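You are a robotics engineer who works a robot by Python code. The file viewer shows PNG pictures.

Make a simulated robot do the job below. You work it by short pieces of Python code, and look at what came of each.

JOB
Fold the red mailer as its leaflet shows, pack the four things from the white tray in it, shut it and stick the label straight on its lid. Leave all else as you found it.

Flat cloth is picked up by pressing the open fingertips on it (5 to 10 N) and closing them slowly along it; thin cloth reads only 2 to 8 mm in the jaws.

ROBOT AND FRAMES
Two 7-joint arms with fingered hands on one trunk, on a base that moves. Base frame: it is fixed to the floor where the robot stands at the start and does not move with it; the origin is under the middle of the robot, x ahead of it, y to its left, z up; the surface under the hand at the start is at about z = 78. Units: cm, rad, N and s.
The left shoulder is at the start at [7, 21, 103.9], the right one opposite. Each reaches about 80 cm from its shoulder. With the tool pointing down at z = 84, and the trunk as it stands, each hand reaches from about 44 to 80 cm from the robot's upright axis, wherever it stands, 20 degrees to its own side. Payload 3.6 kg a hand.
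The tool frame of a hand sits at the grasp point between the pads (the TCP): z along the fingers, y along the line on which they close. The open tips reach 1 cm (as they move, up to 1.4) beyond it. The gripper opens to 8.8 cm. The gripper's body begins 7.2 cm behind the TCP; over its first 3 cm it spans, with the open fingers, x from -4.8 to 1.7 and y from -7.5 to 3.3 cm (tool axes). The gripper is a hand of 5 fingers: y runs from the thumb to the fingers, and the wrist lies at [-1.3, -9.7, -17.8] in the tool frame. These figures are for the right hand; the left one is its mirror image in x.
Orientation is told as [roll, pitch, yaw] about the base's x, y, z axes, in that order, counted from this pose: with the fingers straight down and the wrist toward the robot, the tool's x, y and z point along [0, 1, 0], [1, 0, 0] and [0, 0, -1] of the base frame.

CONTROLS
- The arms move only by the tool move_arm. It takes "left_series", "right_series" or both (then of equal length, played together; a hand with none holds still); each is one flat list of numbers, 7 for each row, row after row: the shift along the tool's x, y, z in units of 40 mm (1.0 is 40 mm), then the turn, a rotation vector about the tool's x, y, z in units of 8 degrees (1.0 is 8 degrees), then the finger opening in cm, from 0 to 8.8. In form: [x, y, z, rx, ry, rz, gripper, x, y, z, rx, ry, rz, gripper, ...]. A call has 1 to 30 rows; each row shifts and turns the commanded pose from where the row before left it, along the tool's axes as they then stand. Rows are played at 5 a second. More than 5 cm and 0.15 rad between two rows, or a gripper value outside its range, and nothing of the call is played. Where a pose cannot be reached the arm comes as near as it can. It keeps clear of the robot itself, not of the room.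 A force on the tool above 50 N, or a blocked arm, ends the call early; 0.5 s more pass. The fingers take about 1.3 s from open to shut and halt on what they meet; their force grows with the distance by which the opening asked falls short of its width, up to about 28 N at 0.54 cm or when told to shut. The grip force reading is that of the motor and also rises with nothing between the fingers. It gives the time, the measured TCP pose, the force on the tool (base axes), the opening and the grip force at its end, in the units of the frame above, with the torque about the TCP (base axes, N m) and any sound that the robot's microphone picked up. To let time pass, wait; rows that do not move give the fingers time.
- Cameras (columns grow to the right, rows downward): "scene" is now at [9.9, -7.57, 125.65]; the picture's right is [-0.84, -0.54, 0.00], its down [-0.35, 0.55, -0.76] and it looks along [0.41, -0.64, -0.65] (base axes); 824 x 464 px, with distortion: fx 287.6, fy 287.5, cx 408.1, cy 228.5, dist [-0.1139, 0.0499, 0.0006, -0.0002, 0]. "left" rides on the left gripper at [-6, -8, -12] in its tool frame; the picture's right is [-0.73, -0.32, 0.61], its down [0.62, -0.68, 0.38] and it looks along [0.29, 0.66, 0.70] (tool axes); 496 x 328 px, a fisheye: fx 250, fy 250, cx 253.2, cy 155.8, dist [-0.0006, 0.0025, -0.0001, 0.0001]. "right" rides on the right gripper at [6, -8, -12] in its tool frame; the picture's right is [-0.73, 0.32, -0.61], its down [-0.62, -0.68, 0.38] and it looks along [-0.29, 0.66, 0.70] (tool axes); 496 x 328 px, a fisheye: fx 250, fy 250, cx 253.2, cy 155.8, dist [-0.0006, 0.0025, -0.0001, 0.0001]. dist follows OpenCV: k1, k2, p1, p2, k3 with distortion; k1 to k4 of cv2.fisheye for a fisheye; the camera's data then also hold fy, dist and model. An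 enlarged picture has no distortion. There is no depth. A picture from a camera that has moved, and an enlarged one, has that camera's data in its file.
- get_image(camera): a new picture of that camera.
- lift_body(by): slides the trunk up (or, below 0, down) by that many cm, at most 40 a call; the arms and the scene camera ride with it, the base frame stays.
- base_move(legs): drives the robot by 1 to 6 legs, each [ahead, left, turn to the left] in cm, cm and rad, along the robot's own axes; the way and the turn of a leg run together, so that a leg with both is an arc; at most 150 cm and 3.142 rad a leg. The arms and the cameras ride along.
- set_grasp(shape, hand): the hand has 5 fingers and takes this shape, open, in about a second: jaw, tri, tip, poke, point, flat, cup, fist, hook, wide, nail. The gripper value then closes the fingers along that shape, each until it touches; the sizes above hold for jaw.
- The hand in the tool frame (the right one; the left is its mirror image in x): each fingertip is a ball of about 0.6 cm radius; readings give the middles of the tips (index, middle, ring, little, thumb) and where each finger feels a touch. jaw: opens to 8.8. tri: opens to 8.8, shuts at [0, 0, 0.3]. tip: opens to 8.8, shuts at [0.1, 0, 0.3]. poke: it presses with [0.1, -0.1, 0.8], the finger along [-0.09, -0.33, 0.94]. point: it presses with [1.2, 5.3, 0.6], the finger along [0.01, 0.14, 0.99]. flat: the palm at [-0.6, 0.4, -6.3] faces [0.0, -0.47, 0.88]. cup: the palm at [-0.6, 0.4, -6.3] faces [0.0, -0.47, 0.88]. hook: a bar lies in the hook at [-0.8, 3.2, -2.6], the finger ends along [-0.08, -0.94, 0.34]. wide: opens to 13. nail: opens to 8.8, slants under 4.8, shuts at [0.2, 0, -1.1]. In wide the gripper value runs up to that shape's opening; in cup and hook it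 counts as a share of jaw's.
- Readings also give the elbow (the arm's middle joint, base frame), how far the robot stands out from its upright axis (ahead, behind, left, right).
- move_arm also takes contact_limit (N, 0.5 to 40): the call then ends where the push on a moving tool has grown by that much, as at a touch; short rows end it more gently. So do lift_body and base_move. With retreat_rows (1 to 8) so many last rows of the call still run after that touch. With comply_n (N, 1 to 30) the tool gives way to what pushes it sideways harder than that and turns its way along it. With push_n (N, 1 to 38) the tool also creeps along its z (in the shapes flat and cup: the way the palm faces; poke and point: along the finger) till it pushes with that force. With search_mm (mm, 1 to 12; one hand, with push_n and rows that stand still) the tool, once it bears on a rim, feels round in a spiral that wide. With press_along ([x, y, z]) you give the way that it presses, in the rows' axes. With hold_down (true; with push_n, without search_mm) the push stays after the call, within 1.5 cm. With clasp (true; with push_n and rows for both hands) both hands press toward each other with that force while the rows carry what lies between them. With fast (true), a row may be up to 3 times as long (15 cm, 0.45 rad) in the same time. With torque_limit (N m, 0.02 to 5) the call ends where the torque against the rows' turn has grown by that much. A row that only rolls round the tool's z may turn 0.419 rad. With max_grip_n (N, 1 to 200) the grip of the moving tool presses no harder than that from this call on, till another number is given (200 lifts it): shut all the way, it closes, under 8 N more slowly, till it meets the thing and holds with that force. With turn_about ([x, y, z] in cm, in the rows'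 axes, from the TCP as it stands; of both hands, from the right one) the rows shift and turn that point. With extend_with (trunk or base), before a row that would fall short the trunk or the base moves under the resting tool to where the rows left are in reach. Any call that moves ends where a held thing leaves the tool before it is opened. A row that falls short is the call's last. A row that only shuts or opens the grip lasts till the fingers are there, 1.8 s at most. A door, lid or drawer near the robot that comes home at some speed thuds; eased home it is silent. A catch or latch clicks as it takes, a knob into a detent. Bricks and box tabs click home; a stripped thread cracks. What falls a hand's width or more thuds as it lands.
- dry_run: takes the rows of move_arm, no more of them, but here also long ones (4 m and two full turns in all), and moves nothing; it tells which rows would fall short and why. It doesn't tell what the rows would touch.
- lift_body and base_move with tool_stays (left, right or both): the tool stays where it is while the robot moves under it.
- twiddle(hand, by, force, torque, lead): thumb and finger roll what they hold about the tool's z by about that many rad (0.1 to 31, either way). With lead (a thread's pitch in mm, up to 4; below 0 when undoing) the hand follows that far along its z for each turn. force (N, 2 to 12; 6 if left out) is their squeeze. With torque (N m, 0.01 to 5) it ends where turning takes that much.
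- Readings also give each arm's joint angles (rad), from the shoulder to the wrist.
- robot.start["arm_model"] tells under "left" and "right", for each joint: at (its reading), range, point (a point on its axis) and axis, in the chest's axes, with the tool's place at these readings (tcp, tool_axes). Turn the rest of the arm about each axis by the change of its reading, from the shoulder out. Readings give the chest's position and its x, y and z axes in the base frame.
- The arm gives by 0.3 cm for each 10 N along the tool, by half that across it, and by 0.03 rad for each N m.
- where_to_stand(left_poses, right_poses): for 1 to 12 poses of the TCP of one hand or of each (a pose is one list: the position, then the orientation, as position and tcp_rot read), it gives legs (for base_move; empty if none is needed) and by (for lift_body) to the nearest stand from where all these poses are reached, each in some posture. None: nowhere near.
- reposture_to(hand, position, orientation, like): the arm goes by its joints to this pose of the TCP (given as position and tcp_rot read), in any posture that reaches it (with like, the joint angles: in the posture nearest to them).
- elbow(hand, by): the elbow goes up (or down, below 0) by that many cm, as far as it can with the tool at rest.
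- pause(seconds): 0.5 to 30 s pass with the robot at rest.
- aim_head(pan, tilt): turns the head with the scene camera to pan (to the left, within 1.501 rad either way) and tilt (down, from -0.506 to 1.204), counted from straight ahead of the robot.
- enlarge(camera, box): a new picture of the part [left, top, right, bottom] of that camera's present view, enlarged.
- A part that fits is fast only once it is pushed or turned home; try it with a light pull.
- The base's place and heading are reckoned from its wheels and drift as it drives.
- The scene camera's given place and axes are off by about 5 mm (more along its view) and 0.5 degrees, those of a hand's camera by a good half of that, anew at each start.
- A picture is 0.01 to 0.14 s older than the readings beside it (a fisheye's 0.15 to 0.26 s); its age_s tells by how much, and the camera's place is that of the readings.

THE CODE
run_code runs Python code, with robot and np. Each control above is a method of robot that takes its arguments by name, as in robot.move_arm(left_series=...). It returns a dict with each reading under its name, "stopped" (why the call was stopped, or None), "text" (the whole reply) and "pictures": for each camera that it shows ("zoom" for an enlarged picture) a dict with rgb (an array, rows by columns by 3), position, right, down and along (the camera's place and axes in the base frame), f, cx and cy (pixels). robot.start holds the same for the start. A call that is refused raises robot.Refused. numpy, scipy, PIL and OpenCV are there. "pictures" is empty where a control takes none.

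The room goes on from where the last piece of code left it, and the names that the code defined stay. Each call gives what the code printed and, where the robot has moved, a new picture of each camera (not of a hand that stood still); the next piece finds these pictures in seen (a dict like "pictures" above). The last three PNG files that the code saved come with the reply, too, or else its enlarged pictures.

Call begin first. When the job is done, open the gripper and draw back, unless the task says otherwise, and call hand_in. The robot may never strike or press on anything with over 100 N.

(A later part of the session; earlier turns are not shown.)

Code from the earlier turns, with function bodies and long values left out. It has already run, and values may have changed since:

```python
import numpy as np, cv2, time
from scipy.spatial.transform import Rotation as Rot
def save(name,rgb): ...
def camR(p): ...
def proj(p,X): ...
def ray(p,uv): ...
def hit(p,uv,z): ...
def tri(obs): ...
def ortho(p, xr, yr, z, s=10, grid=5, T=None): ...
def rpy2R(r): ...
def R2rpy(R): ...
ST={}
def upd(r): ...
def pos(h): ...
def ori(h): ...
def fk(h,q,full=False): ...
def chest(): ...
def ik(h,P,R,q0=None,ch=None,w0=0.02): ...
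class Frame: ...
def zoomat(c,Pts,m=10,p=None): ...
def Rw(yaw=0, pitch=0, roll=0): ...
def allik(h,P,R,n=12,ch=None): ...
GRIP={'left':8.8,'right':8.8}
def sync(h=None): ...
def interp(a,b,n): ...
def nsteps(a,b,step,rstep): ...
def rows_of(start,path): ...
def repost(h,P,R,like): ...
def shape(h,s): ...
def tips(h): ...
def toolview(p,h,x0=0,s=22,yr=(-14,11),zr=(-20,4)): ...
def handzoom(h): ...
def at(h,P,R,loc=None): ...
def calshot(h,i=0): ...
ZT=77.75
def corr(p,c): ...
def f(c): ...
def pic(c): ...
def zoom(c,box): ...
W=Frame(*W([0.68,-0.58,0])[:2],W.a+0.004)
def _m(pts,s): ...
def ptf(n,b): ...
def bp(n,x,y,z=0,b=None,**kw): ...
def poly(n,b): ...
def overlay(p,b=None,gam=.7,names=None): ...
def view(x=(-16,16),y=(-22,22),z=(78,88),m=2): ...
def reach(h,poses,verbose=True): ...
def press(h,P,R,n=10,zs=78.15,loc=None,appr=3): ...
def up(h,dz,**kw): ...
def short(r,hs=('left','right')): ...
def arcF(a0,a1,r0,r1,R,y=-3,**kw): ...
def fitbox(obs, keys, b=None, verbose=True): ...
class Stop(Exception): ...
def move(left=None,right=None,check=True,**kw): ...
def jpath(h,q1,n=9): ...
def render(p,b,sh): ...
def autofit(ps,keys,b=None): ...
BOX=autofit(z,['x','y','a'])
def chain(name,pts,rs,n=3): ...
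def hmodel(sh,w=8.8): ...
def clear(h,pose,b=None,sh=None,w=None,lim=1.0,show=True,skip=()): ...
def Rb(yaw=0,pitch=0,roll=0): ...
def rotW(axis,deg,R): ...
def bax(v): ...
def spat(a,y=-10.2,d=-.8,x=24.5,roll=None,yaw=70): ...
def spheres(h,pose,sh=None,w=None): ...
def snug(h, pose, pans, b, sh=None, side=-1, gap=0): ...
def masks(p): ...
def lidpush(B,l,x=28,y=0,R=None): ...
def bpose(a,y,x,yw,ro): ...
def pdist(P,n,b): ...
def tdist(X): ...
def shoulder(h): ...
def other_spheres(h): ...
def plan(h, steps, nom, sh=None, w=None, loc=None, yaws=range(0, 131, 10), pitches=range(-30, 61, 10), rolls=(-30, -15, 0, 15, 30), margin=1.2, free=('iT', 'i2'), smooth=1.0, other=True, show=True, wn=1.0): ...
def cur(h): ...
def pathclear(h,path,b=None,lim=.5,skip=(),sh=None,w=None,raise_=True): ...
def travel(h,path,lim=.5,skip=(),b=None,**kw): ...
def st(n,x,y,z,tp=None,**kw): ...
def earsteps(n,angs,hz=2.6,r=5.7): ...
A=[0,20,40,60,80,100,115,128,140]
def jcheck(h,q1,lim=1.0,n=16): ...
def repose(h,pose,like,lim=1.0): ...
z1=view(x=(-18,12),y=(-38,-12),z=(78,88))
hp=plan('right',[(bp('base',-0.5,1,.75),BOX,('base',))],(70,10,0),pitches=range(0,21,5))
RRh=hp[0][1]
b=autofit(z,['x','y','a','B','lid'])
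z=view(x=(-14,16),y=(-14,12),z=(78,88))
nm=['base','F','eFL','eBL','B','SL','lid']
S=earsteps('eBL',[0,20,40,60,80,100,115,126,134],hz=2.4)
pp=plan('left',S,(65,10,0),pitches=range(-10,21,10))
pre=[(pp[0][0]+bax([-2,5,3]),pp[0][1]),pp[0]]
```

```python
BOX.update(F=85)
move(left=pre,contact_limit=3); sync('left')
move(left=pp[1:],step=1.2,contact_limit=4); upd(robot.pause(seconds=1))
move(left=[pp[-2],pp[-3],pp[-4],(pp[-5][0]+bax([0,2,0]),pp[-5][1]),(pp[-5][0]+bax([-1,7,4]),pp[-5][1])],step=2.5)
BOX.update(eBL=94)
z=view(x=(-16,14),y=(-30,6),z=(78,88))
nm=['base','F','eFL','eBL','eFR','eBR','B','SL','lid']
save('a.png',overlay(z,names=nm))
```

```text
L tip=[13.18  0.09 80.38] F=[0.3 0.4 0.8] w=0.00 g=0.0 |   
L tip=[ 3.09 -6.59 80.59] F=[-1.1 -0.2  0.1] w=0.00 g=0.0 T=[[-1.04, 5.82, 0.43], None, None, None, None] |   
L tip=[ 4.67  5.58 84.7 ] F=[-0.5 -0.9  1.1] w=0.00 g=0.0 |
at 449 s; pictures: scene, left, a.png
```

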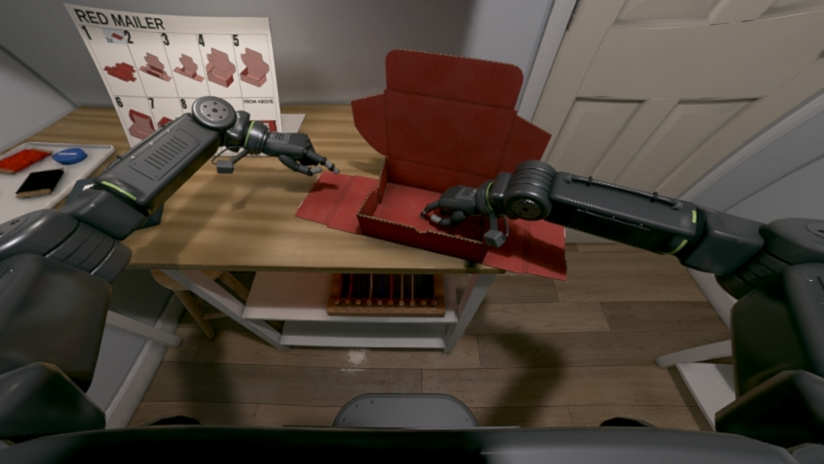

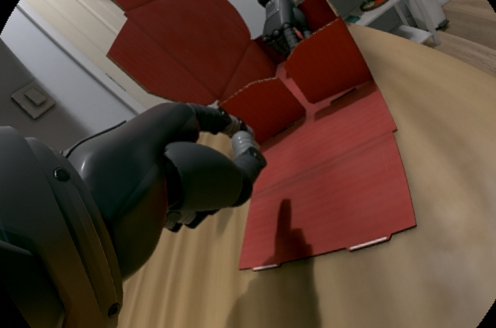

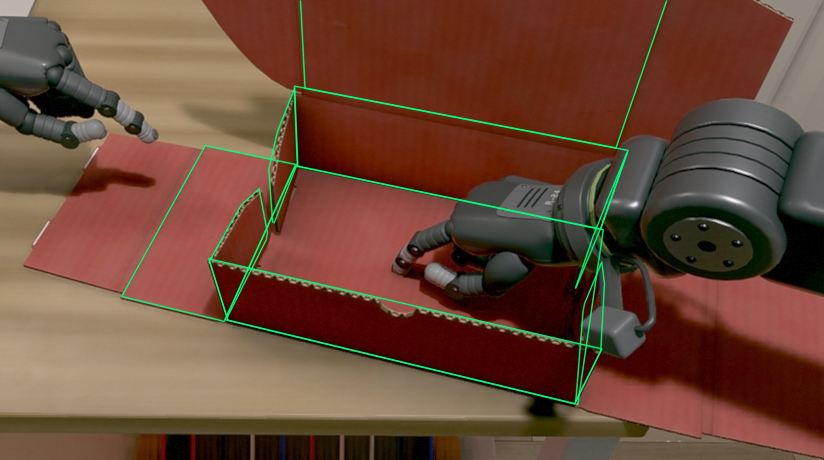

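```python
up('right',1.5,quiet=True); sync()
travel('right',[(cur('right')[0]+bax([0,-1,9]),None),at('right',bp('base',0,-21,16),Rb(70,10))],lim=-0.3)
z=view(x=(-16,12),y=(-44,14),z=(78,108)); b=autofit(z,['x','y','a','B','lid']); BOX.update({k:b[k] for k in('x','y','a','B','lid')})
RL=Rw(-62,5); P=bp('base',8.4,24)
travel('left',[at('left',[P[0],P[1],83],RL),at('left',[P[0],P[1],79.5],RL)])
r=move(left=[at('left',[P[0],P[1],77.8],RL)],step=.25,contact_limit=1.5)
r=up('left',[-9,1.5,0],step=.5,contact_limit=5)
z=view(x=(-22,12),y=(-44,22),z=(78,108)); b=autofit(z,['x','y','a'],dict(BOX,x=-4.5,a=-2))
save('a.png',overlay(z,b))
```

```text
R tip=[ -7.49 -33.75  93.68] F=[-0.6  0.3 -0.1] w=0.00 g=0.0 |   
fit {'x': -2.07, 'y': -13.64, 'a': -15.34, 'B': 86.08, 'lid': 7.01} 4151
L tip=[12.32  6.96 79.52] F=[-0.1 -0.3  0.3] w=0.00 g=0.0 |   
L tip=[12.26  7.2  78.5 ] F=[ 0.8 -0.3  1.7] w=0.00 g=0.1 T=[[-1.06, 5.2, 0.53], None, None, None, None] |  STOP:stopped in row 7 (left hand): the force on the tool changed by as much as was asked; the c 
L tip=[ 3.18  8.54 78.46] F=[ 0.8 -0.8  0.4] w=0.00 g=0.0 T=[[-1.26, 5.12, 0.48], None, None, None, None] |   
fit {'x': -5.27, 'y': -14.4, 'a': -1.9} 3908
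at 462 s; pictures: scene, right, left, a.png
```

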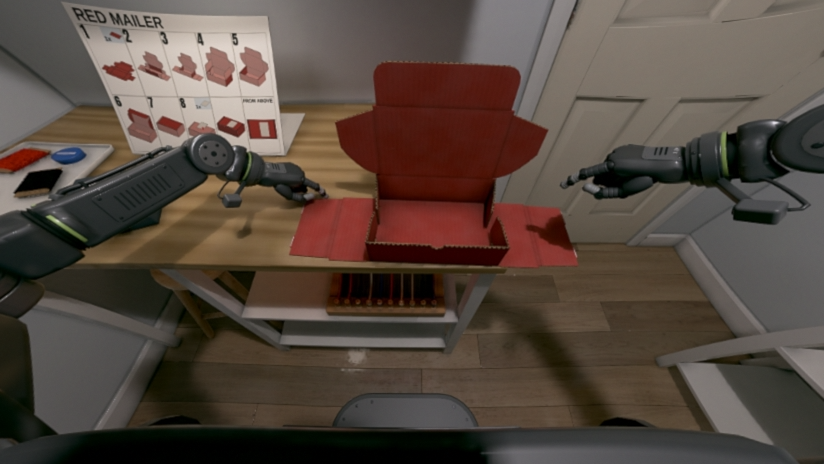

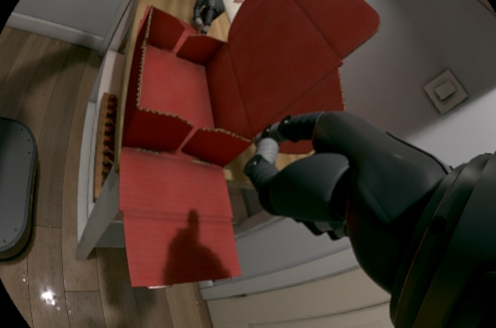

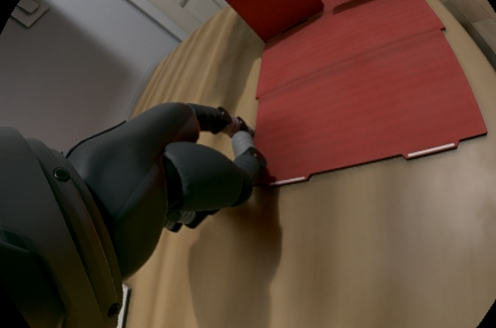

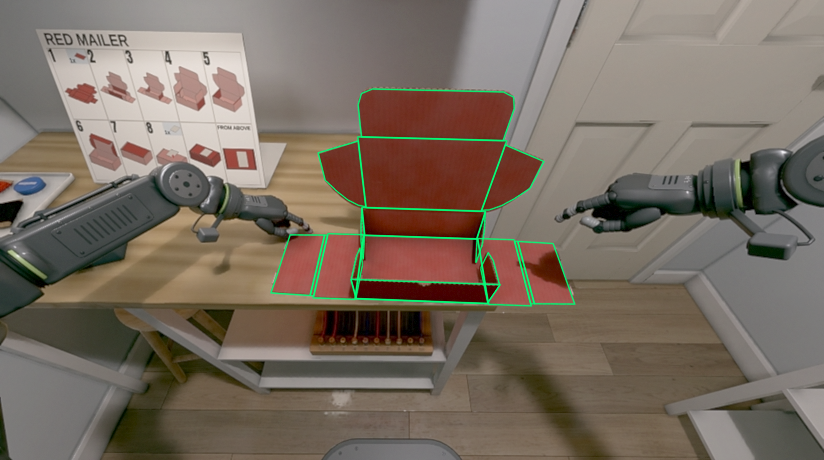

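```python
r=up('left',[-4,0,0],step=.5,contact_limit=5)
up('left',[1,2,9],quiet=True); sync()
z=view(x=(-22,12),y=(-44,22),z=(78,108)); BOX=autofit(z,['x','y','a'],dict(BOX,x=-6.6,y=-14.4,a=4))
hp=plan('right',[(bp('base',-0.5,-2,.75),BOX,('base',))],(65,5,0),pitches=range(0,21,5))
RRh=hp[0][1]
travel('right',[(hp[0][0]+[0,0,12],RRh),(hp[0][0]+[0,0,3],RRh)]); sync('right')
press('right',bp('base',-0.5,-2)[:2],RRh,14,zs=78.0)
z=view(x=(-18,6),y=(-28,6),z=(78,100)); BOX=autofit(z,['x','y','a']); save('a.png',overlay(z))
print(W.inv(hit(z,[[100,400]],ZT)))
```

```text
L tip=[-0.63  8.71 78.56] F=[ 1.  -0.6  0.7] w=0.00 g=0.0 T=[[-1.14, 5.2, 0.44], None, None, None, None] |   
fit {'x': -6.72, 'y': -15.02, 'a': 4.37} 3721
[((70, 0, 0), 1.1, 'palm')]
R tip=[ -7.21 -16.91  81.9 ] F=[ 0.2 -0.4 -0.3] w=0.00 g=0.0 |   
R tip=[ -6.92 -17.01  78.76] F=[ 0.1 -1.2  1.4] w=0.00 g=0.0 T=[[1.14, 5.25, 0.59], None, None, None, None] |  STOP:stopped in row 4 (right hand): the force on the tool changed by as much as was asked; the  
pressed right [ -6.92 -17.01  78.76] [ -6.88 -16.95  78.71] [ 0.5 -6.1 13.4]
fit {'x': -6.69, 'y': -15.09, 'a': 4.28} 8044
[[-13.48823332  13.58507478  77.75      ]]
at 472 s; pictures: scene, right, left, a.png
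```

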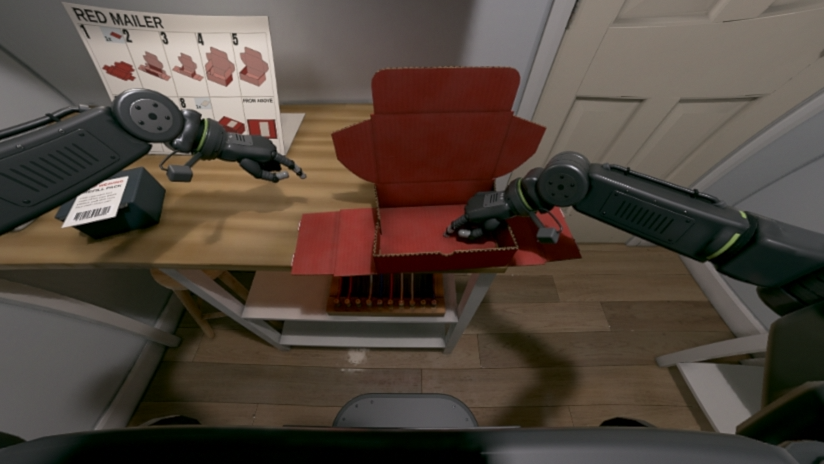

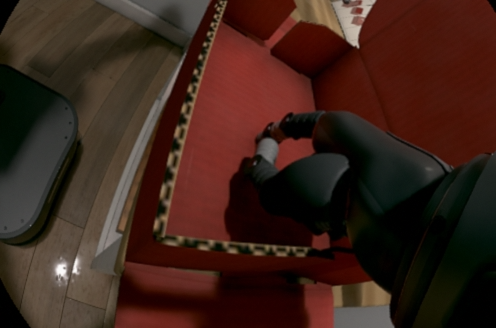

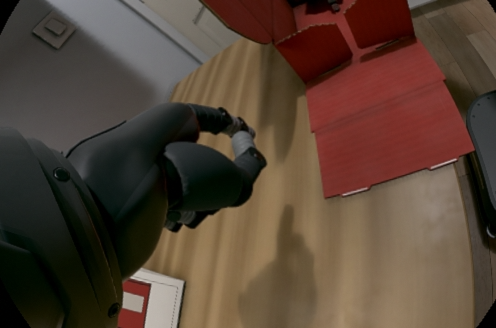

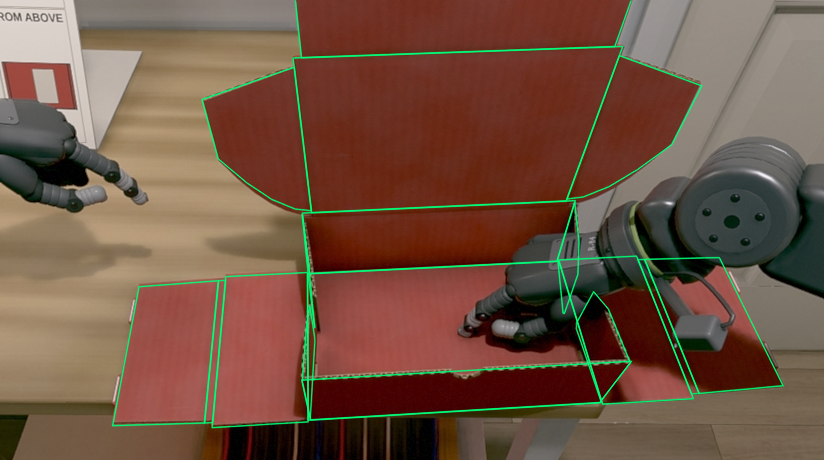

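```python
S=[st('lid',28,8.5,3),st('lid',28,8.5,.8),st('lid',28,8.5,.8,B=84,lid=2),st('lid',28,8.5,.8,B=82.5,lid=0)]
pp=plan('left',S,(45,35,0))
travel('left',[(pp[0][0]+bax([-2,9,-2]),pp[0][1]),pp[0]]); sync('left')
move(left=pp[1:],step=1,contact_limit=4)
move(left=[pp[1],pp[0],(pp[0][0]+bax([-2,13,-3]),pp[0][1])])
z=view(x=(-16,12),y=(-40,12),z=(78,108)); b=autofit(z,['B','lid','wL','wR'],dict(BOX,B=85,lid=2))
save('a.png',overlay(z,b))
```

```text
[((50, 20, 0), 1.9, 'l1'), ((50, 20, -15), 0.9, 'i1'), ((50, 30, -15), 1.3, 'r1'), ((50, 30, -15), 1.3, 'r1')]
L tip=[-2.77 -6.51 98.34] F=[ 0.3 -0.1 -0.2] w=0.00 g=0.1 |   
L tip=[ 2.07 -6.1  97.83] F=[-0.1 -0.3  0. ] w=0.00 g=0.1 |   
L tip=[-5.99  6.45 95.  ] F=[0.  0.  0.4] w=0.00 g=0.1 |   
fit {'B': 79.49, 'lid': 6.52, 'wL': 2.93, 'wR': 4.03} 6186
at 481 s; pictures: scene, right, left, a.png
```

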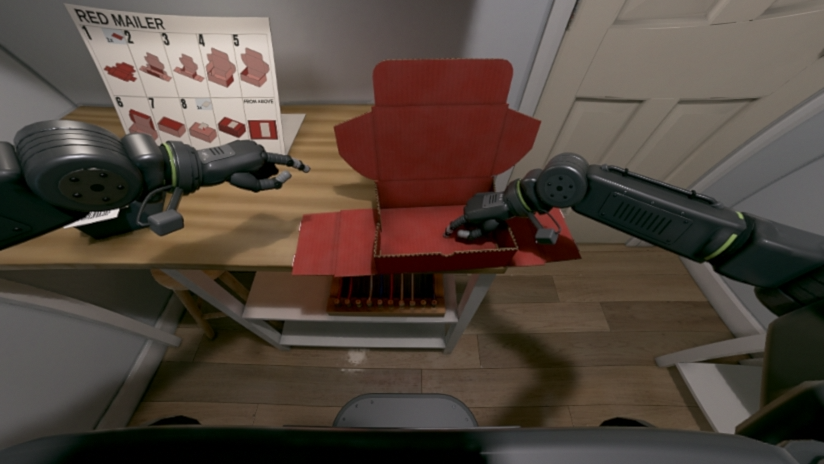

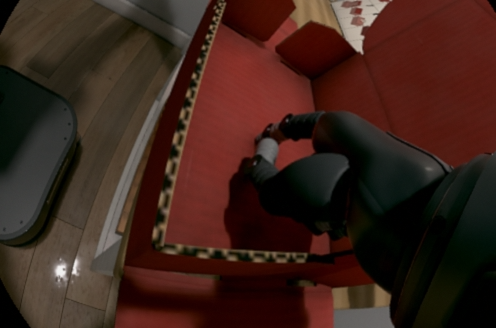

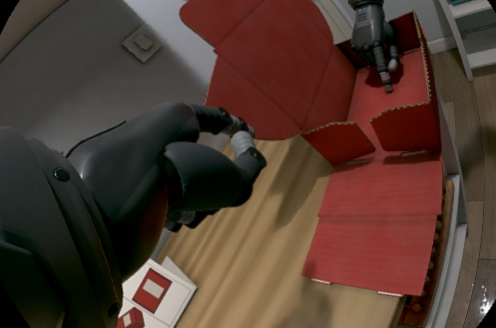

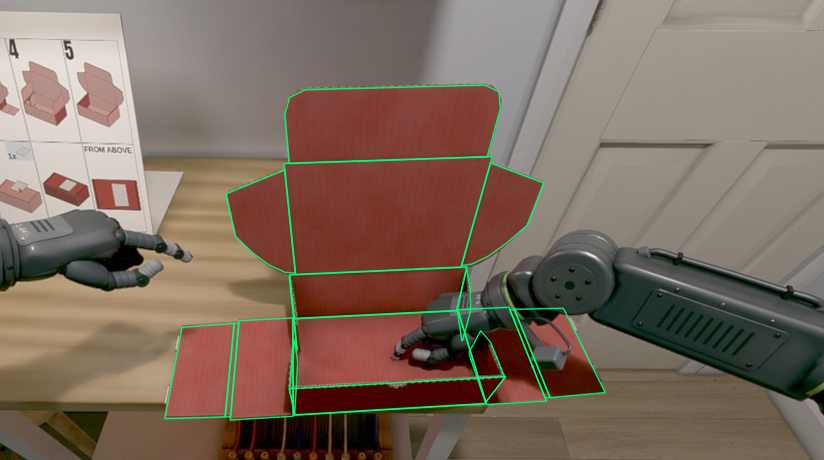

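```python
BOX.update({k:b[k] for k in('B','lid','wL','wR')})
zl=zoom('left',[270,60,470,200])
save('a.png',cv2.resize(overlay(zl,names=['base','F','B','eFL','eBL','SL']),None,fx=2,fy=2,interpolation=cv2.INTER_CUBIC)); print(zl['rgb'].shape)
```

```text
(496, 496, 3)
at 481 s; pictures: a.png
```

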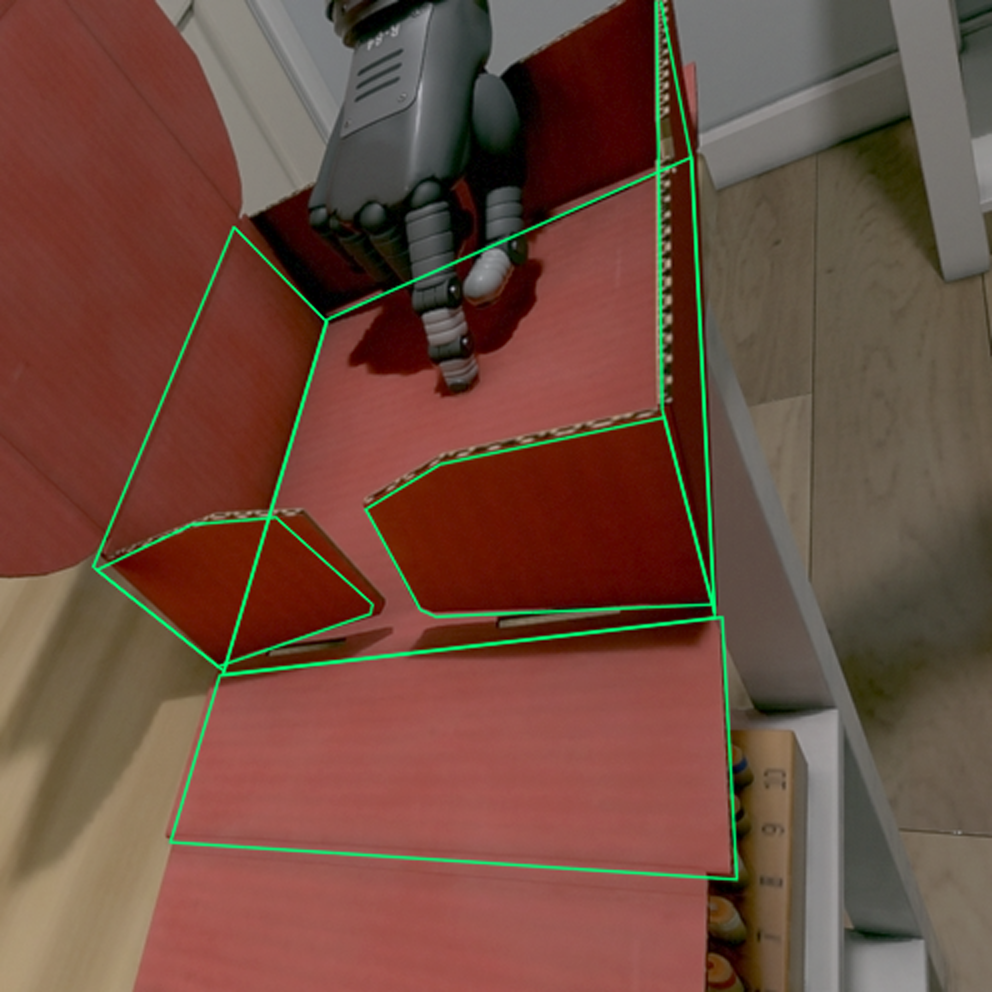

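```python
BOX.update(B=83.5,lid=2.5,F=85,eBL=96)
def sidesteps(s,rows):
    sy=1 if s=='L' else -1
    return [st('I'+s,x,sy*y,d,**{'S'+s:a,'M'+s:m/2,'I'+s:m/2}) for a,m,x,y,d in rows]
rows=[(0,0,-9.5,23,-1.6),(0,0,-6.3,23,-1.6),(0,0,-6.3,23,-.8),(10,4,-6.2,23,-.8),(22,8,-5.6,23.3,-.8),(35,10,-4.5,23.6,-.8),(50,12,-3,24,-.8),(65,12,-1.5,24.5,-.8),(78,14,0,25,-.8),(88,16,0,25.3,-.8)]
S=sidesteps('L',rows); pp=plan('left',S,(45,45,0),pitches=range(10,71,10),margin=1.0,wn=.5)
for o in reach('left',pp,False): print(o)
pre=[at('left',bp('base',-6,25,12),Rb(-50,30)),(pp[0][0]+[-3,0,7],pp[0][1]),pp[0]]
print(pathclear('left',pre,raise_=False)); r=move(left=pre+pp[1:],dry=True)
```

```text
[((30, 70, -15), 3.6, 'iT'), ((30, 70, -15), 1.2, 'i1'), ((30, 70, -15), 0.7, 'i1'), ((30, 70, -15), 0.6, 'i1'), ((40, 70, 0), 0.8, 'i1'), ((50, 60, 0), 1.0, 'i1'), ((50, 60, 0), 1.4, 'i1'), ((50, 60, 0), 1.7, 'i1'), ((50, 60, 0), 1.9, 'i1'), ((50, 60, 0), 1.8, 'tT')]
(0.0, [-0.06, 0.99, -1.27, 1.97, 1.24, 1.33, -0.95])
(0.0, [-0.0, 0.98, -1.24, 1.94, 1.29, 1.27, -0.92])
(0.0, [-0.0, 1.0, -1.24, 1.98, 1.3, 1.27, -0.94])
(0.0, [-0.0, 1.04, -1.23, 2.06, 1.33, 1.25, -0.98])
(0.0, [0.18, 1.23, -1.27, 2.04, 1.1, 1.02, -0.42])
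(0.0, [0.31, 1.4, -1.22, 2.16, 1.06, 0.72, -0.21])
(0.0, [0.35, 1.38, -1.17, 2.23, 1.17, 0.62, -0.27])
(0.0, [0.4, 1.32, -1.11, 2.27, 1.34, 0.5, -0.41])
(0.0, [0.45, 1.22, -1.08, 2.28, 1.56, 0.4, -0.62])
(0.0, [0.5, 1.14, -1.12, 2.3, 1.78, 0.39, -0.87])
{}
left hand would fall short: row 4, 5, 6, 7, 8, 9, 10, 11, 12, 13, 14 (row 4: joint 4 at its end (1 is at the shoulder); short by 2.1 cm and 0.035 rad; another posture of the arm reaches the last pose; with extend_with the robot looks for a place from which the rows are in reach)
left fingertips at the last pose, as now bent (base frame): [[32.9, -63.2, 91.0], [30.4, -56.2, 88.3], [31.2, -55.1, 88.4], [31.8, -54.2, 88.6], [30.7, -60.6, 89.9]]
at 481 s; pictures: scene
```

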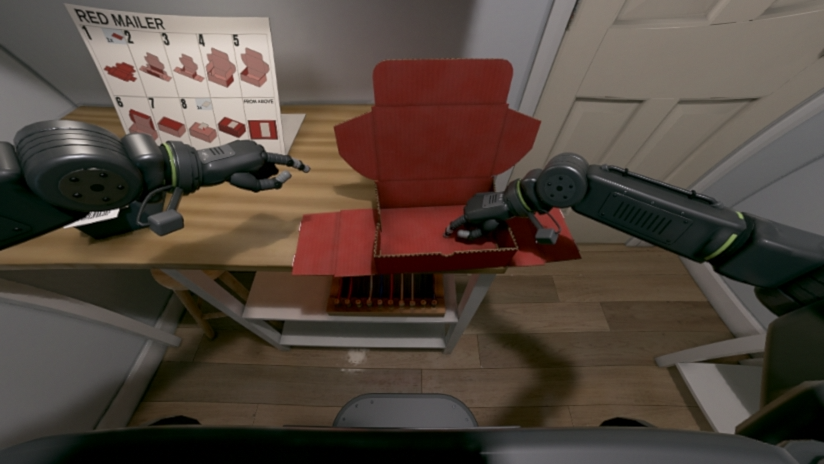

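```python
r=upd(robot.base_move(legs=[[-7,-4,0]],tool_stays='both')); short(r); sync(); print(W.inv(chest()[0]))
upd(robot.aim_head(pan=0,tilt=0.85))
z=view(x=(-16,12),y=(-40,14),z=(78,108)); BOX=autofit(z,['x','y','a'])
save('a.png',overlay(z))
S=sidesteps('L',rows); pp=plan('left',S,(50,40,0),pitches=range(10,51,10),margin=.7,wn=.7)
for o in reach('left',pp,False)[::2]: print(o)
pre=[at('left',bp('base',-6,25,12),Rb(-55,30)),(pp[0][0]+[-1,1,7],pp[0][1]),pp[0]]
print(pathclear('left',pre,raise_=False)); r=move(left=pre+pp[1:],dry=True)
```

```text
L tip=[-5.81  6.6  94.88] F=[-0.4 -0.2 -0.2] w=0.00 g=0.2 | R tip=[ -7.01 -16.75  78.76] F=[-0.6  0.5 14.7] w=0.00 g=0.0 T=[[1.39, 5.5, 0.44], None, None, None, None] |   
[-58.51443768 -12.86982326 105.52      ]
fit {'x': -6.48, 'y': -15.0, 'a': 4.32} 5152
[((30, 50, -15), 3.6, 'i1'), ((30, 50, -15), 0.6, 'i1'), ((30, 50, -15), 0.4, 'i1'), ((30, 50, -15), 0.2, 'i1'), ((50, 50, 0), 0.3, 'i0'), ((50, 50, 0), 0.8, 'i1'), ((50, 50, 0), 1.2, 'i1'), ((50, 50, 0), 1.6, 'i1'), ((50, 50, 0), 1.8, 'i1'), ((50, 50, 0), 2.0, 'i1')]
(0.0, [0.31, 1.27, -1.48, 2.2, 1.77, 1.09, -1.11])
(0.0, [0.38, 1.26, -1.43, 2.17, 1.84, 1.02, -1.11])
(0.0, [0.74, 1.43, -1.52, 1.99, 0.93, 0.59, 0.12])
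(0.0, [0.83, 1.42, -1.43, 2.09, 1.03, 0.4, 0.12])
(0.0, [0.84, 1.27, -1.27, 2.12, 1.48, 0.18, -0.29])
{}
every row is in reach
left fingertips at the last pose, as now bent (base frame): [[33.2, -63.1, 91.4], [30.5, -55.9, 90.0], [31.3, -54.8, 90.1], [32.0, -54.0, 90.3], [30.9, -60.5, 90.8]]
at 485 s; pictures: scene, right, a.png
```

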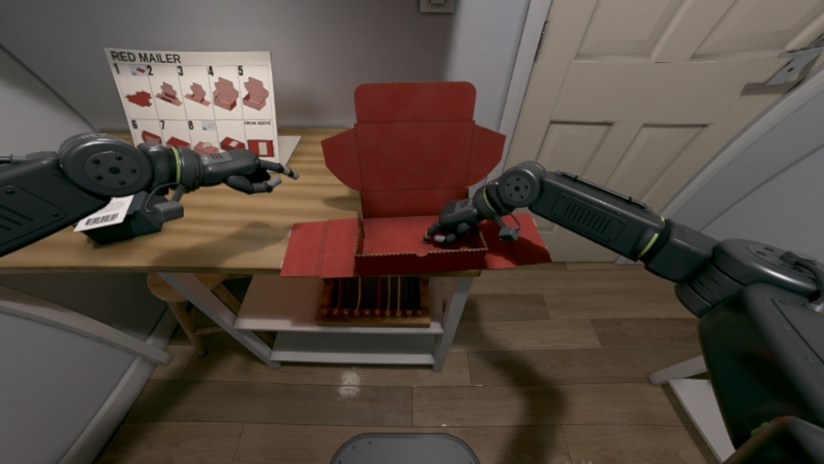

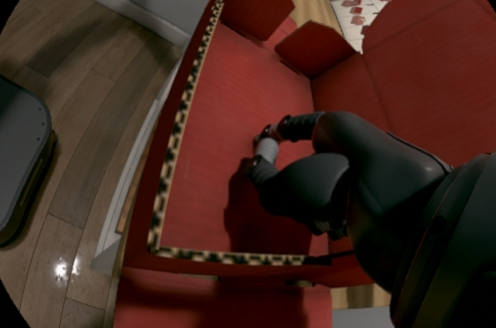

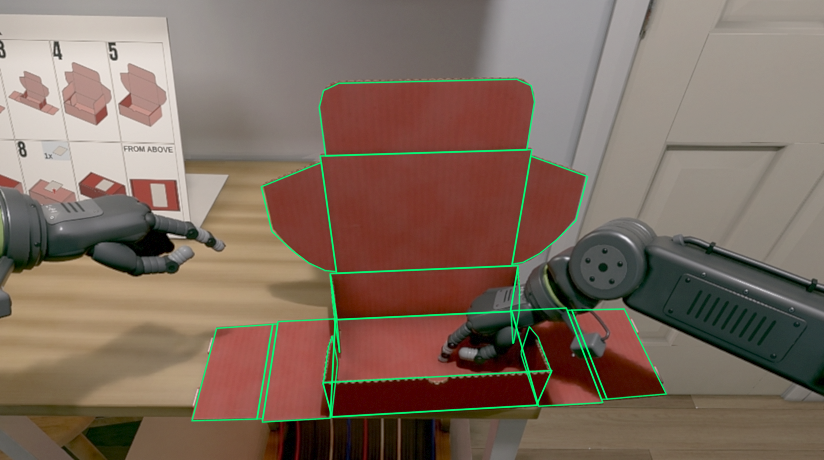

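```python
move(left=pre,contact_limit=4); sync('left')
r=move(left=[(pp[1][0]+[0,0,-.3],pp[1][1])],step=.7,contact_limit=3)
if not r['stopped']: move(left=pp[2:7],step=1.2,contact_limit=7)
z=view(x=(-18,6),y=(-28,14),z=(78,95)); save('a.png',overlay(z,dict(BOX,SL=50,ML=6,IL=6))); print(ST['left_joint angles'])
```

```text
L tip=[-17.61   7.16  76.64] F=[-0.3  0.2  0.3] w=0.00 g=0.0 |   
L tip=[-14.43   7.08  76.1 ] F=[-0.9  0.6 -0.2] w=0.00 g=0.0 T=[[-0.89, 5.76, 0.36], None, None, None, None] |   
L tip=[-11.     4.56  87.26] F=[-1.5  1.1  0. ] w=0.00 g=0.1 T=[[-1.53, 5.75, 0.44], None, None, None, None] |   
[1.265, 1.415, -1.915, 2.073, 1.11, 0.48, 0.065]
at 504 s; pictures: scene, left, a.png
```

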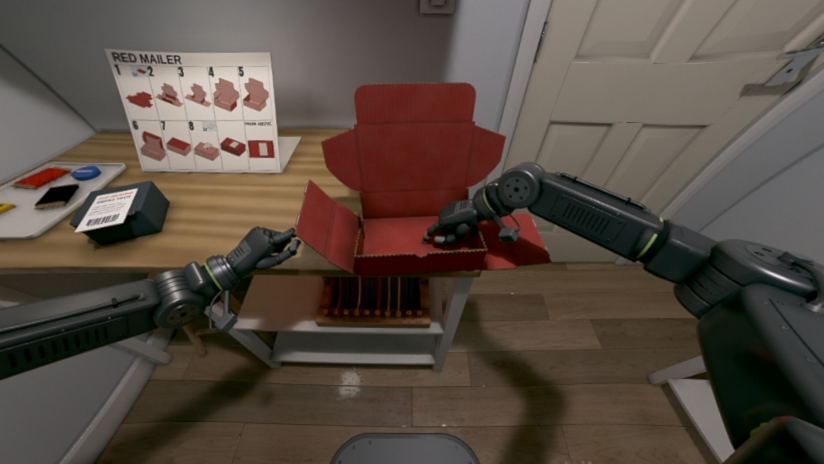

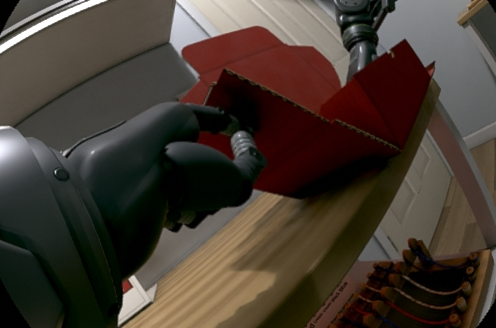

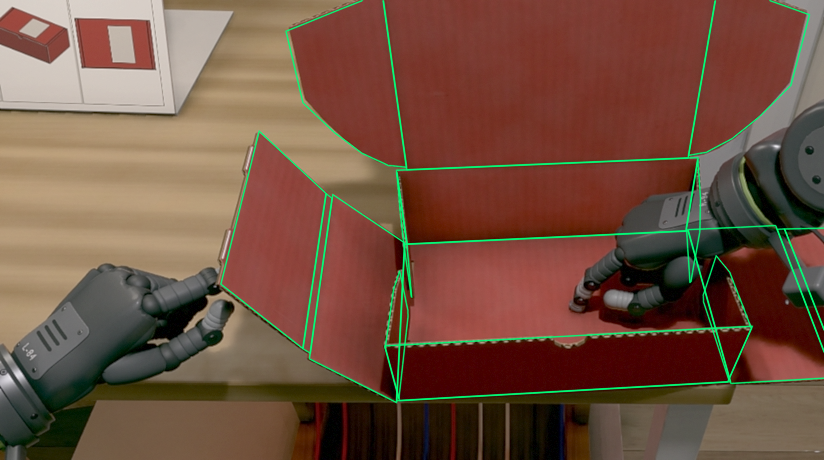

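```python
move(left=pp[7:],step=1.2,contact_limit=6); short(upd(robot.pause(seconds=.5)))
z=view(x=(-18,6),y=(-20,8),z=(78,95)); save('a.png',overlay(z,dict(BOX,SL=88,ML=8,IL=8),names=['SL','ML','IL','eFL','eBL','F'])); print(ST['left_joint angles'])
zr=zoom('right',[170,0,370,110]); save('b.png',overlay(zr,dict(BOX,SL=88,ML=8,IL=8),names=['SL','eFL','eBL']))
```

```text
L tip=[-7.43 -3.28 91.19] F=[ 0.6  0.1 -0.6] w=8.07 g=0.0 T=[[-1.64, 5.56, 0.57], None, None, None, None] |   
L tip=[-7.46 -3.29 91.16] F=[ 1.4  1.  -0.1] w=0.00 g=0.1 T=[[-1.57, 5.69, 0.36], None, None, None, None] | R tip=[ -6.86 -16.75  78.71] F=[-3.6 -2.6 13.8] w=8.05 g=0.1 T=[[1.38, 5.75, 0.26], None, None, None, None] |   
[1.26, 1.227, -1.738, 2.133, 1.778, 0.323, -0.518]
at 509 s; pictures: scene, right, left, a.png, b.png
```

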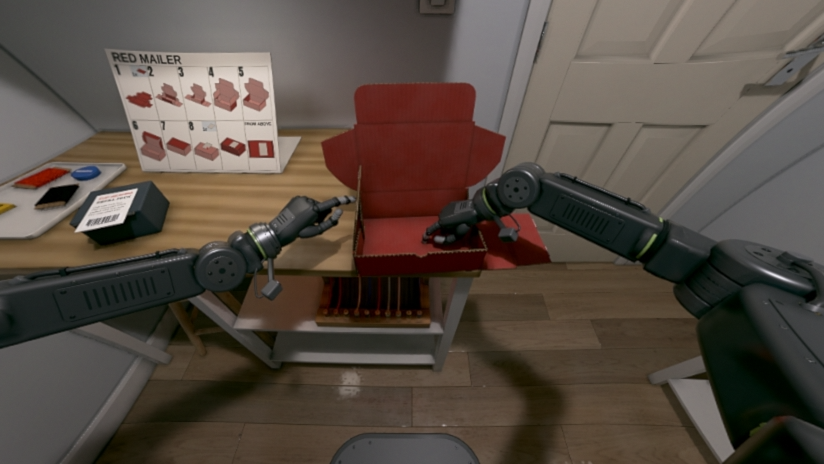

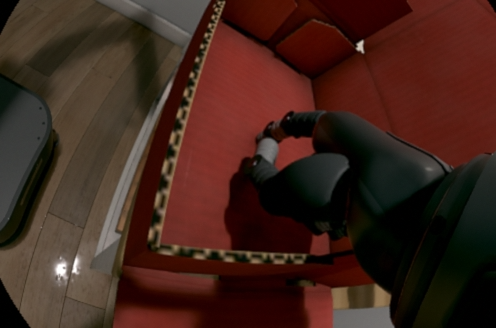

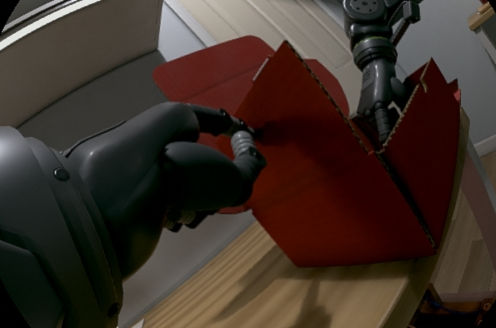

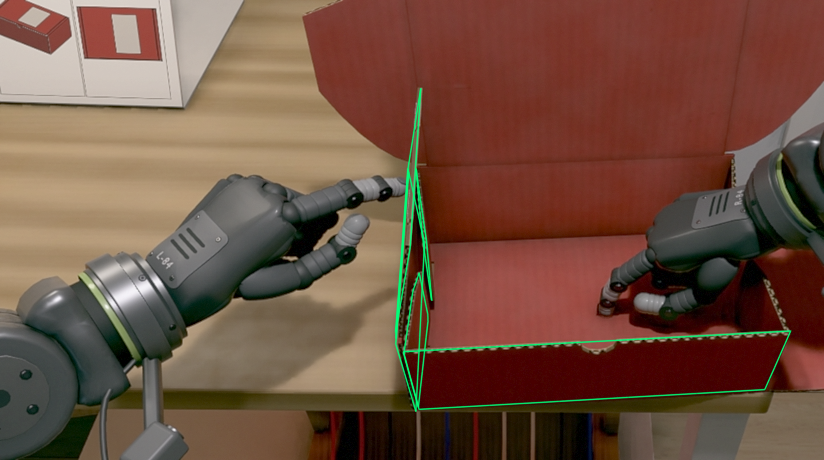

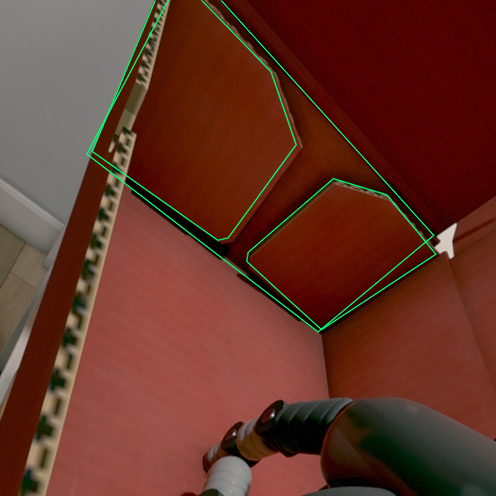

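```python
rows=[(90,16,0,25.3,-.8),(91,35,0,25.5,-.8),(91,55,0,25.6,-.8),(91,75,0,25.6,-.8),(91,95,0,25.6,-.8)]
S=sidesteps('L',rows); p2=plan('left',S,(55,45,0),pitches=range(30,51,10),yaws=range(40,71,10),rolls=(0,),margin=1,wn=.7)
move(left=p2[:3],step=1.2,contact_limit=7); short(upd(robot.pause(seconds=.5)))
za=view(x=(-18,6),y=(-20,8),z=(78,95))
move(left=p2[3:],step=1.2,contact_limit=7); short(upd(robot.pause(seconds=.5)))
z=view(x=(-18,6),y=(-20,8),z=(78,95)); nm=['SL','ML','IL','eFL','eBL','F']
save('a.png',np.vstack([overlay(za,dict(BOX,SL=91,ML=27,IL=27),names=nm),overlay(z,dict(BOX,SL=91,ML=47,IL=47),names=nm)])); print(ST['left_joint angles'])
```

```text
[((60, 40, 0), 2.1, 'i1'), ((60, 40, 0), 2.2, 'tT'), ((60, 40, 0), 1.2, 't2'), ((60, 30, 0), 0.7, 't2'), ((50, 30, 0), -0.5, 'm2')]
L tip=[-6.91 -7.43 89.93] F=[-0.2  1.9  1. ] w=0.00 g=0.0 T=[[-1.26, 5.24, 0.54], None, None, None, None] |   
L tip=[-6.86 -7.51 89.95] F=[0.3 2.  1.5] w=0.00 g=0.1 T=[[-1.29, 5.19, 0.4], None, None, None, None] | R tip=[ -6.84 -16.64  78.71] F=[-1.4 -0.2 14.5] w=8.05 g=0.1 T=[[1.25, 5.65, 0.38], None, None, None, None] |   
L tip=[-6.88 -9.02 86.53] F=[1.9 0.5 4.6] w=0.00 g=0.1 T=[None, None, None, None, [-1.33, 0.49, -1.96]] |   
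L tip=[-6.93 -9.2  86.5 ] F=[ 2.1 -0.7  5.3] w=0.00 g=0.1 T=[None, None, None, None, [-1.19, 0.09, -2.01]] | R tip=[ -6.74 -16.68  78.71] F=[-2.3 -2.2 12.8] w=0.00 g=0.0 T=[[1.3, 5.74, 0.26], None, None, None, None] |   
[0.977, 1.026, -1.29, 2.166, 0.557, -0.469, 0.709]
at 515 s; pictures: scene, right, left, a.png
```

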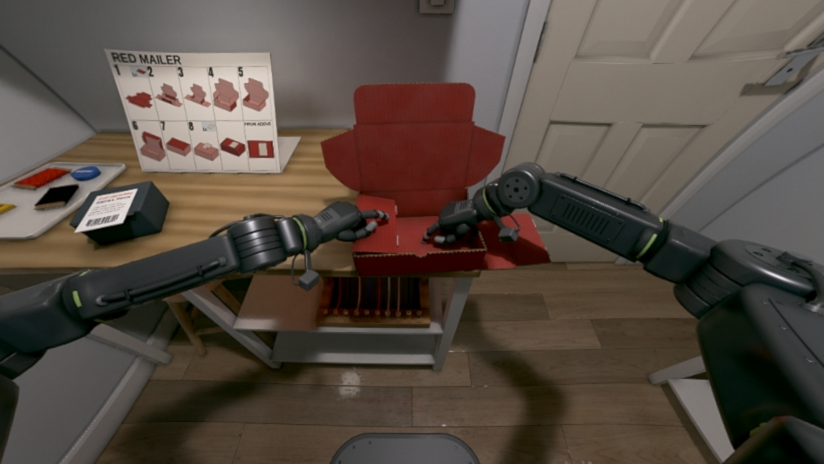

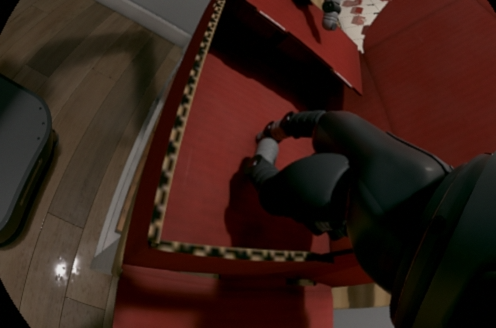

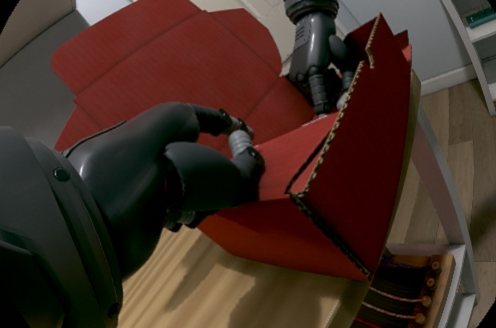

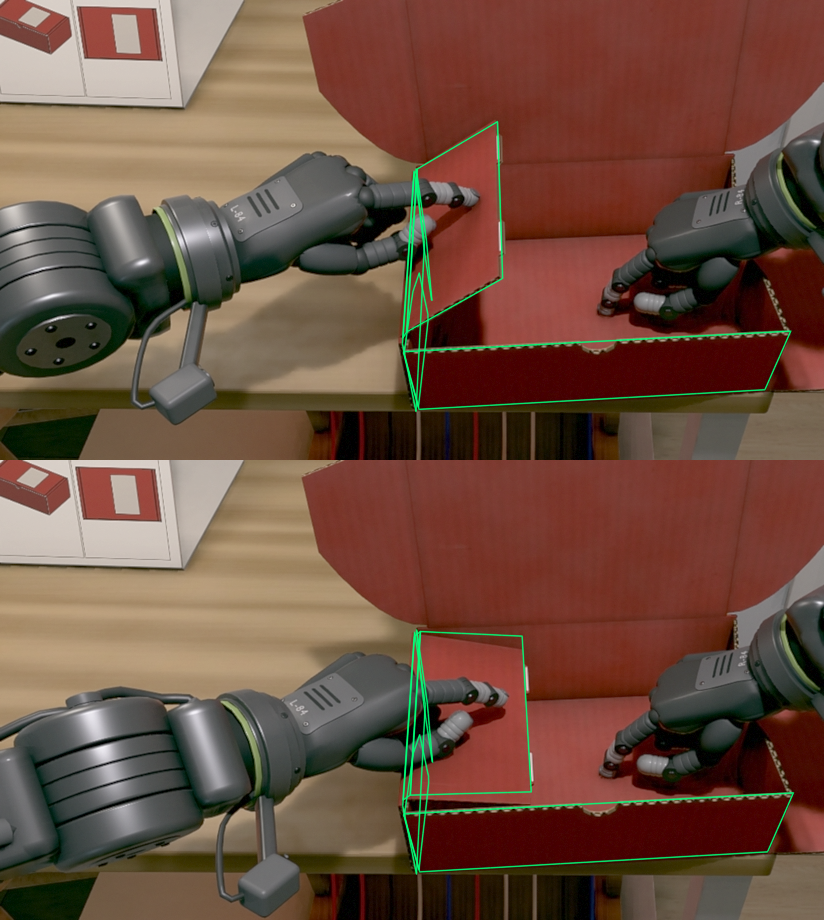

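```python
move(left=p2[-2::-1]+[pp[-2],(pp[-2][0]+bax([0,6,1]),pp[-2][1])],step=2)
z=view(x=(-18,6),y=(-20,14),z=(78,95)); b=autofit(z,['SL','IL'],dict(BOX,SL=60,ML=28,IL=28)); nm=['SL','ML','IL','eFL','eBL','F']
save('a.png',overlay(z,b,names=nm)); print(ST['left_joint angles'])
```

```text
L tip=[-8.09  5.13 91.55] F=[ 0.5  0.3 -1. ] w=8.04 g=0.1 |   
fit {'SL': 68.02, 'IL': 36.47} 11291
[1.326, 1.422, -1.803, 2.053, 0.97, 0.37, 0.307]
at 519 s; pictures: scene, left, a.png
```

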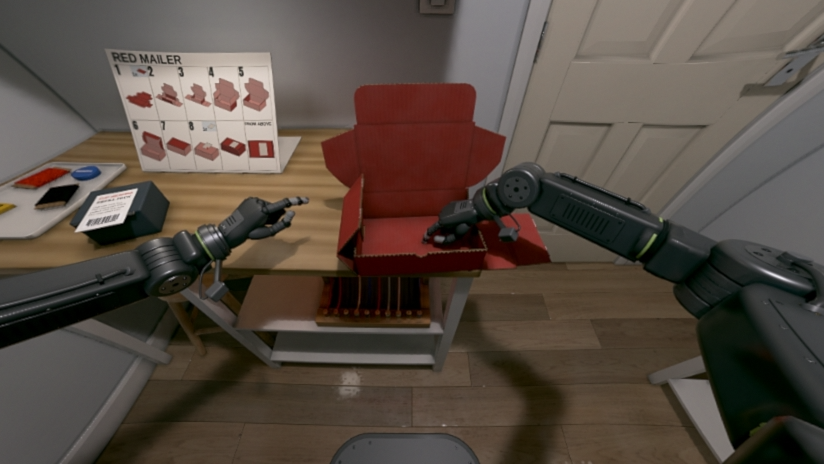

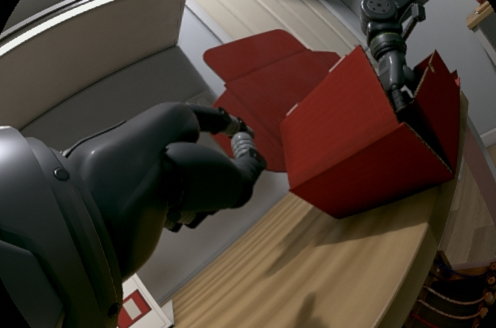

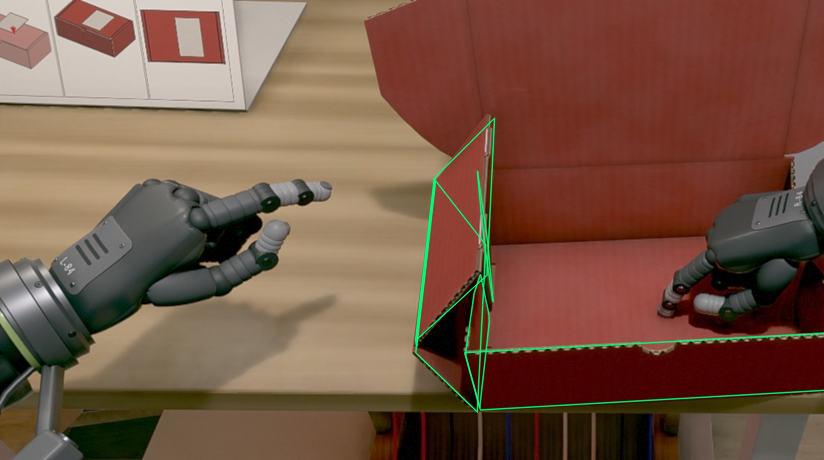

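```python
BOX.update(SL=68,ML=31,IL=31)
def pinch(s,Sa,phi,r,hz,gt=0.,gf=0.,x=-0.6,yaw=0):
    sy=1 if s=='L' else -1; b=dict(BOX,**{'S'+s:Sa,'M'+s:phi/2,'I'+s:phi/2})
    Pf=bp('I'+s,x,sy*(20.35+r),-(.73+gf),b); Pt=bp('S'+s,x,sy*(12.05+hz),-(.8+gt),b)
    D=np.linalg.norm(Pf-Pt); y=(Pf-Pt)/D; xa=bax([sy,0,0]); zt=np.cross(xa,y)
    R=np.c_[xa,y,zt]; R=Rot.from_euler('z',sy*yaw,degrees=True).as_matrix()@R
    return ((Pf+Pt)/2-.2*R[:,2],W.R@R,round(float(np.clip(D-1.15,0,8.8)),2)),b
TL=[(68,62,5.3,5.2,1.5,1.5),(68,62,5.3,5.2,1.3,0),(80,62,5.3,5,.8,0),(90,66,5.4,4.8,.2,0),(90,90,5.5,4.6,0,0),(90,110,5.5,4.4,0,0),(90,130,5.4,4.1,0,0),(90,148,5.1,3.8,0,0),(90,164,4.7,3.6,0,0),(90,180,4.3,3.5,0,0)]
PL=[]
for t in TL:
    p,b=pinch('L',*t,yaw=8); PL.append(p); print(t[:2],np.round(p[0],1),p[2],'pitch',round(np.degrees(np.arcsin((W.R.T@p[1])[2,1]))),reach('left',[p[:2]],False)); clear('left',p,b,'jaw',p[2],lim=.35)
```

```text
(68, 62) [-8.2 -0.3 86.6] 8.6 pitch 72 [(0.0, [1.26, 0.93, -1.88, 1.49, 0.64, 1.13, 0.67])]
   []
(68, 62) [-8.2 -1.  86.1] 7.99 pitch 64 [(0.0, [1.27, 0.97, -1.82, 1.55, 0.5, 0.97, 0.77])]
   [('IL', {'iT': -0.1, 'mT': 0.0, 'i2': 0.3})]
(80, 62) [-8.  -3.  86.3] 7.77 pitch 55 [(0.0, [1.51, 0.94, -2.05, 1.64, 0.56, 0.82, 0.77])]
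   [('IL', {'iT': -0.1, 'mT': 0.0, 'i2': 0.3})]
(90, 66) [-7.9 -4.9 86. ] 7.51 pitch 46 [(0.0, [1.65, 0.88, -2.16, 1.69, 0.54, 0.66, 0.83])]
   [('SL', {'tT': 0.2}), ('IL', {'iT': -0.0, 'mT': -0.0, 'rT': 0.3})]
(90, 90) [-7.8 -5.5 84.8] 6.83 pitch 32 [(0.0, [1.9, 0.74, -2.41, 1.74, 0.57, 0.53, 0.92])]
   [('SL', {'tT': -0.0, 't2': 0.2}), ('IL', {'mT': -0.1, 'iT': -0.0, 'rT': 0.2})]
(90, 110) [-7.8 -5.5 83.7] 6.02 pitch 20 [(0.0, [2.03, 0.6, -2.55, 1.75, 0.48, 0.44, 1.11])]
   [('SL', {'tT': -0.0, 't2': 0.2}), ('IL', {'mT': -0.1, 'iT': -0.0, 'rT': 0.0})]
(90, 130) [-7.8 -5.2 82.7] 4.91 pitch 9 [(0.0, [1.5, 0.8, -1.7, 1.73, 1.96, -0.71, -0.67])]
   [('SL', {'tT': -0.0, 't2': 0.1}), ('IL', {'mT': -0.1, 'rT': -0.1, 'iT': 0.0})]
(90, 148) [-7.9 -4.6 81.9] 3.6 pitch 1 [(0.0, [1.49, 0.76, -1.66, 1.71, 1.82, -0.84, -0.54])]
   [('SL', {'tT': -0.0, 't2': 0.1}), ('IL', {'rT': -0.2, 'mT': -0.2, 'iT': 0.0})]
(90, 164) [-7.9 -4.  81.6] 2.3 pitch -3 [(0.0, [1.52, 0.74, -1.7, 1.7, 1.79, -0.88, -0.51])]
   [('SL', {'tT': -0.0, 't2': 0.1}), ('IL', {'rT': -0.2, 'mT': -0.1, 'lT': 0.0})]
(90, 180) [-8.  -3.3 81.5] 1.04 pitch -4 [(0.0, [1.53, 0.74, -1.71, 1.7, 1.79, -0.89, -0.51])]
   [('eFL', {'iT': 0.0, 'i2': 0.3}), ('eBL', {'rT': -0.5, 'lT': -0.5, 'mT': -0.2}), ('SL', {'tT': -0.0, 't2': 0.2, 'lT': 0.3}), ('IL', {'lT': -0.4, 'rT': -0.3, 'mT': -0.1})]
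at 519 s; pictures: none, as the robot has not moved
```

```python
PL=[pinch('L',*t,yaw=3)[0] for t in TL]
travel('left',[(cur('left')[0]+bax([2,4,1]),Rb(-70,52))])
print(W.inv(ST['left_elbow']))
r=upd(robot.elbow(hand='left',by=-14)); sync('left'); print(W.inv(ST['left_elbow']),ST['left_joint angles'])
shape('left','jaw'); GRIP['left']=8.8
pre=[(PL[0][0]+bax([0,3,1]),PL[0][1],8.8),PL[0]]
print(pathclear('left',pre,raise_=False)); r=move(left=pre+PL[1:],dry=True)
```

```text
L tip=[-7.58  9.46 92.52] F=[-0.3 -0.   1. ] w=8.04 g=0.0 |   
[-41.26520348  36.88891486 104.02      ]
[-44.20199135  33.85566957  90.52      ] [0.302, 1.021, -0.267, 1.611, -0.602, 0.983, 1.695]
{}
every row is in reach
left fingertips at the last pose, as now bent (base frame): [[31.8, -68.0, 81.1], [33.2, -68.0, 81.0], [34.7, -67.4, 81.2], [36.1, -67.4, 82.6], [32.6, -58.7, 81.7]]
at 523 s; pictures: scene, left
```

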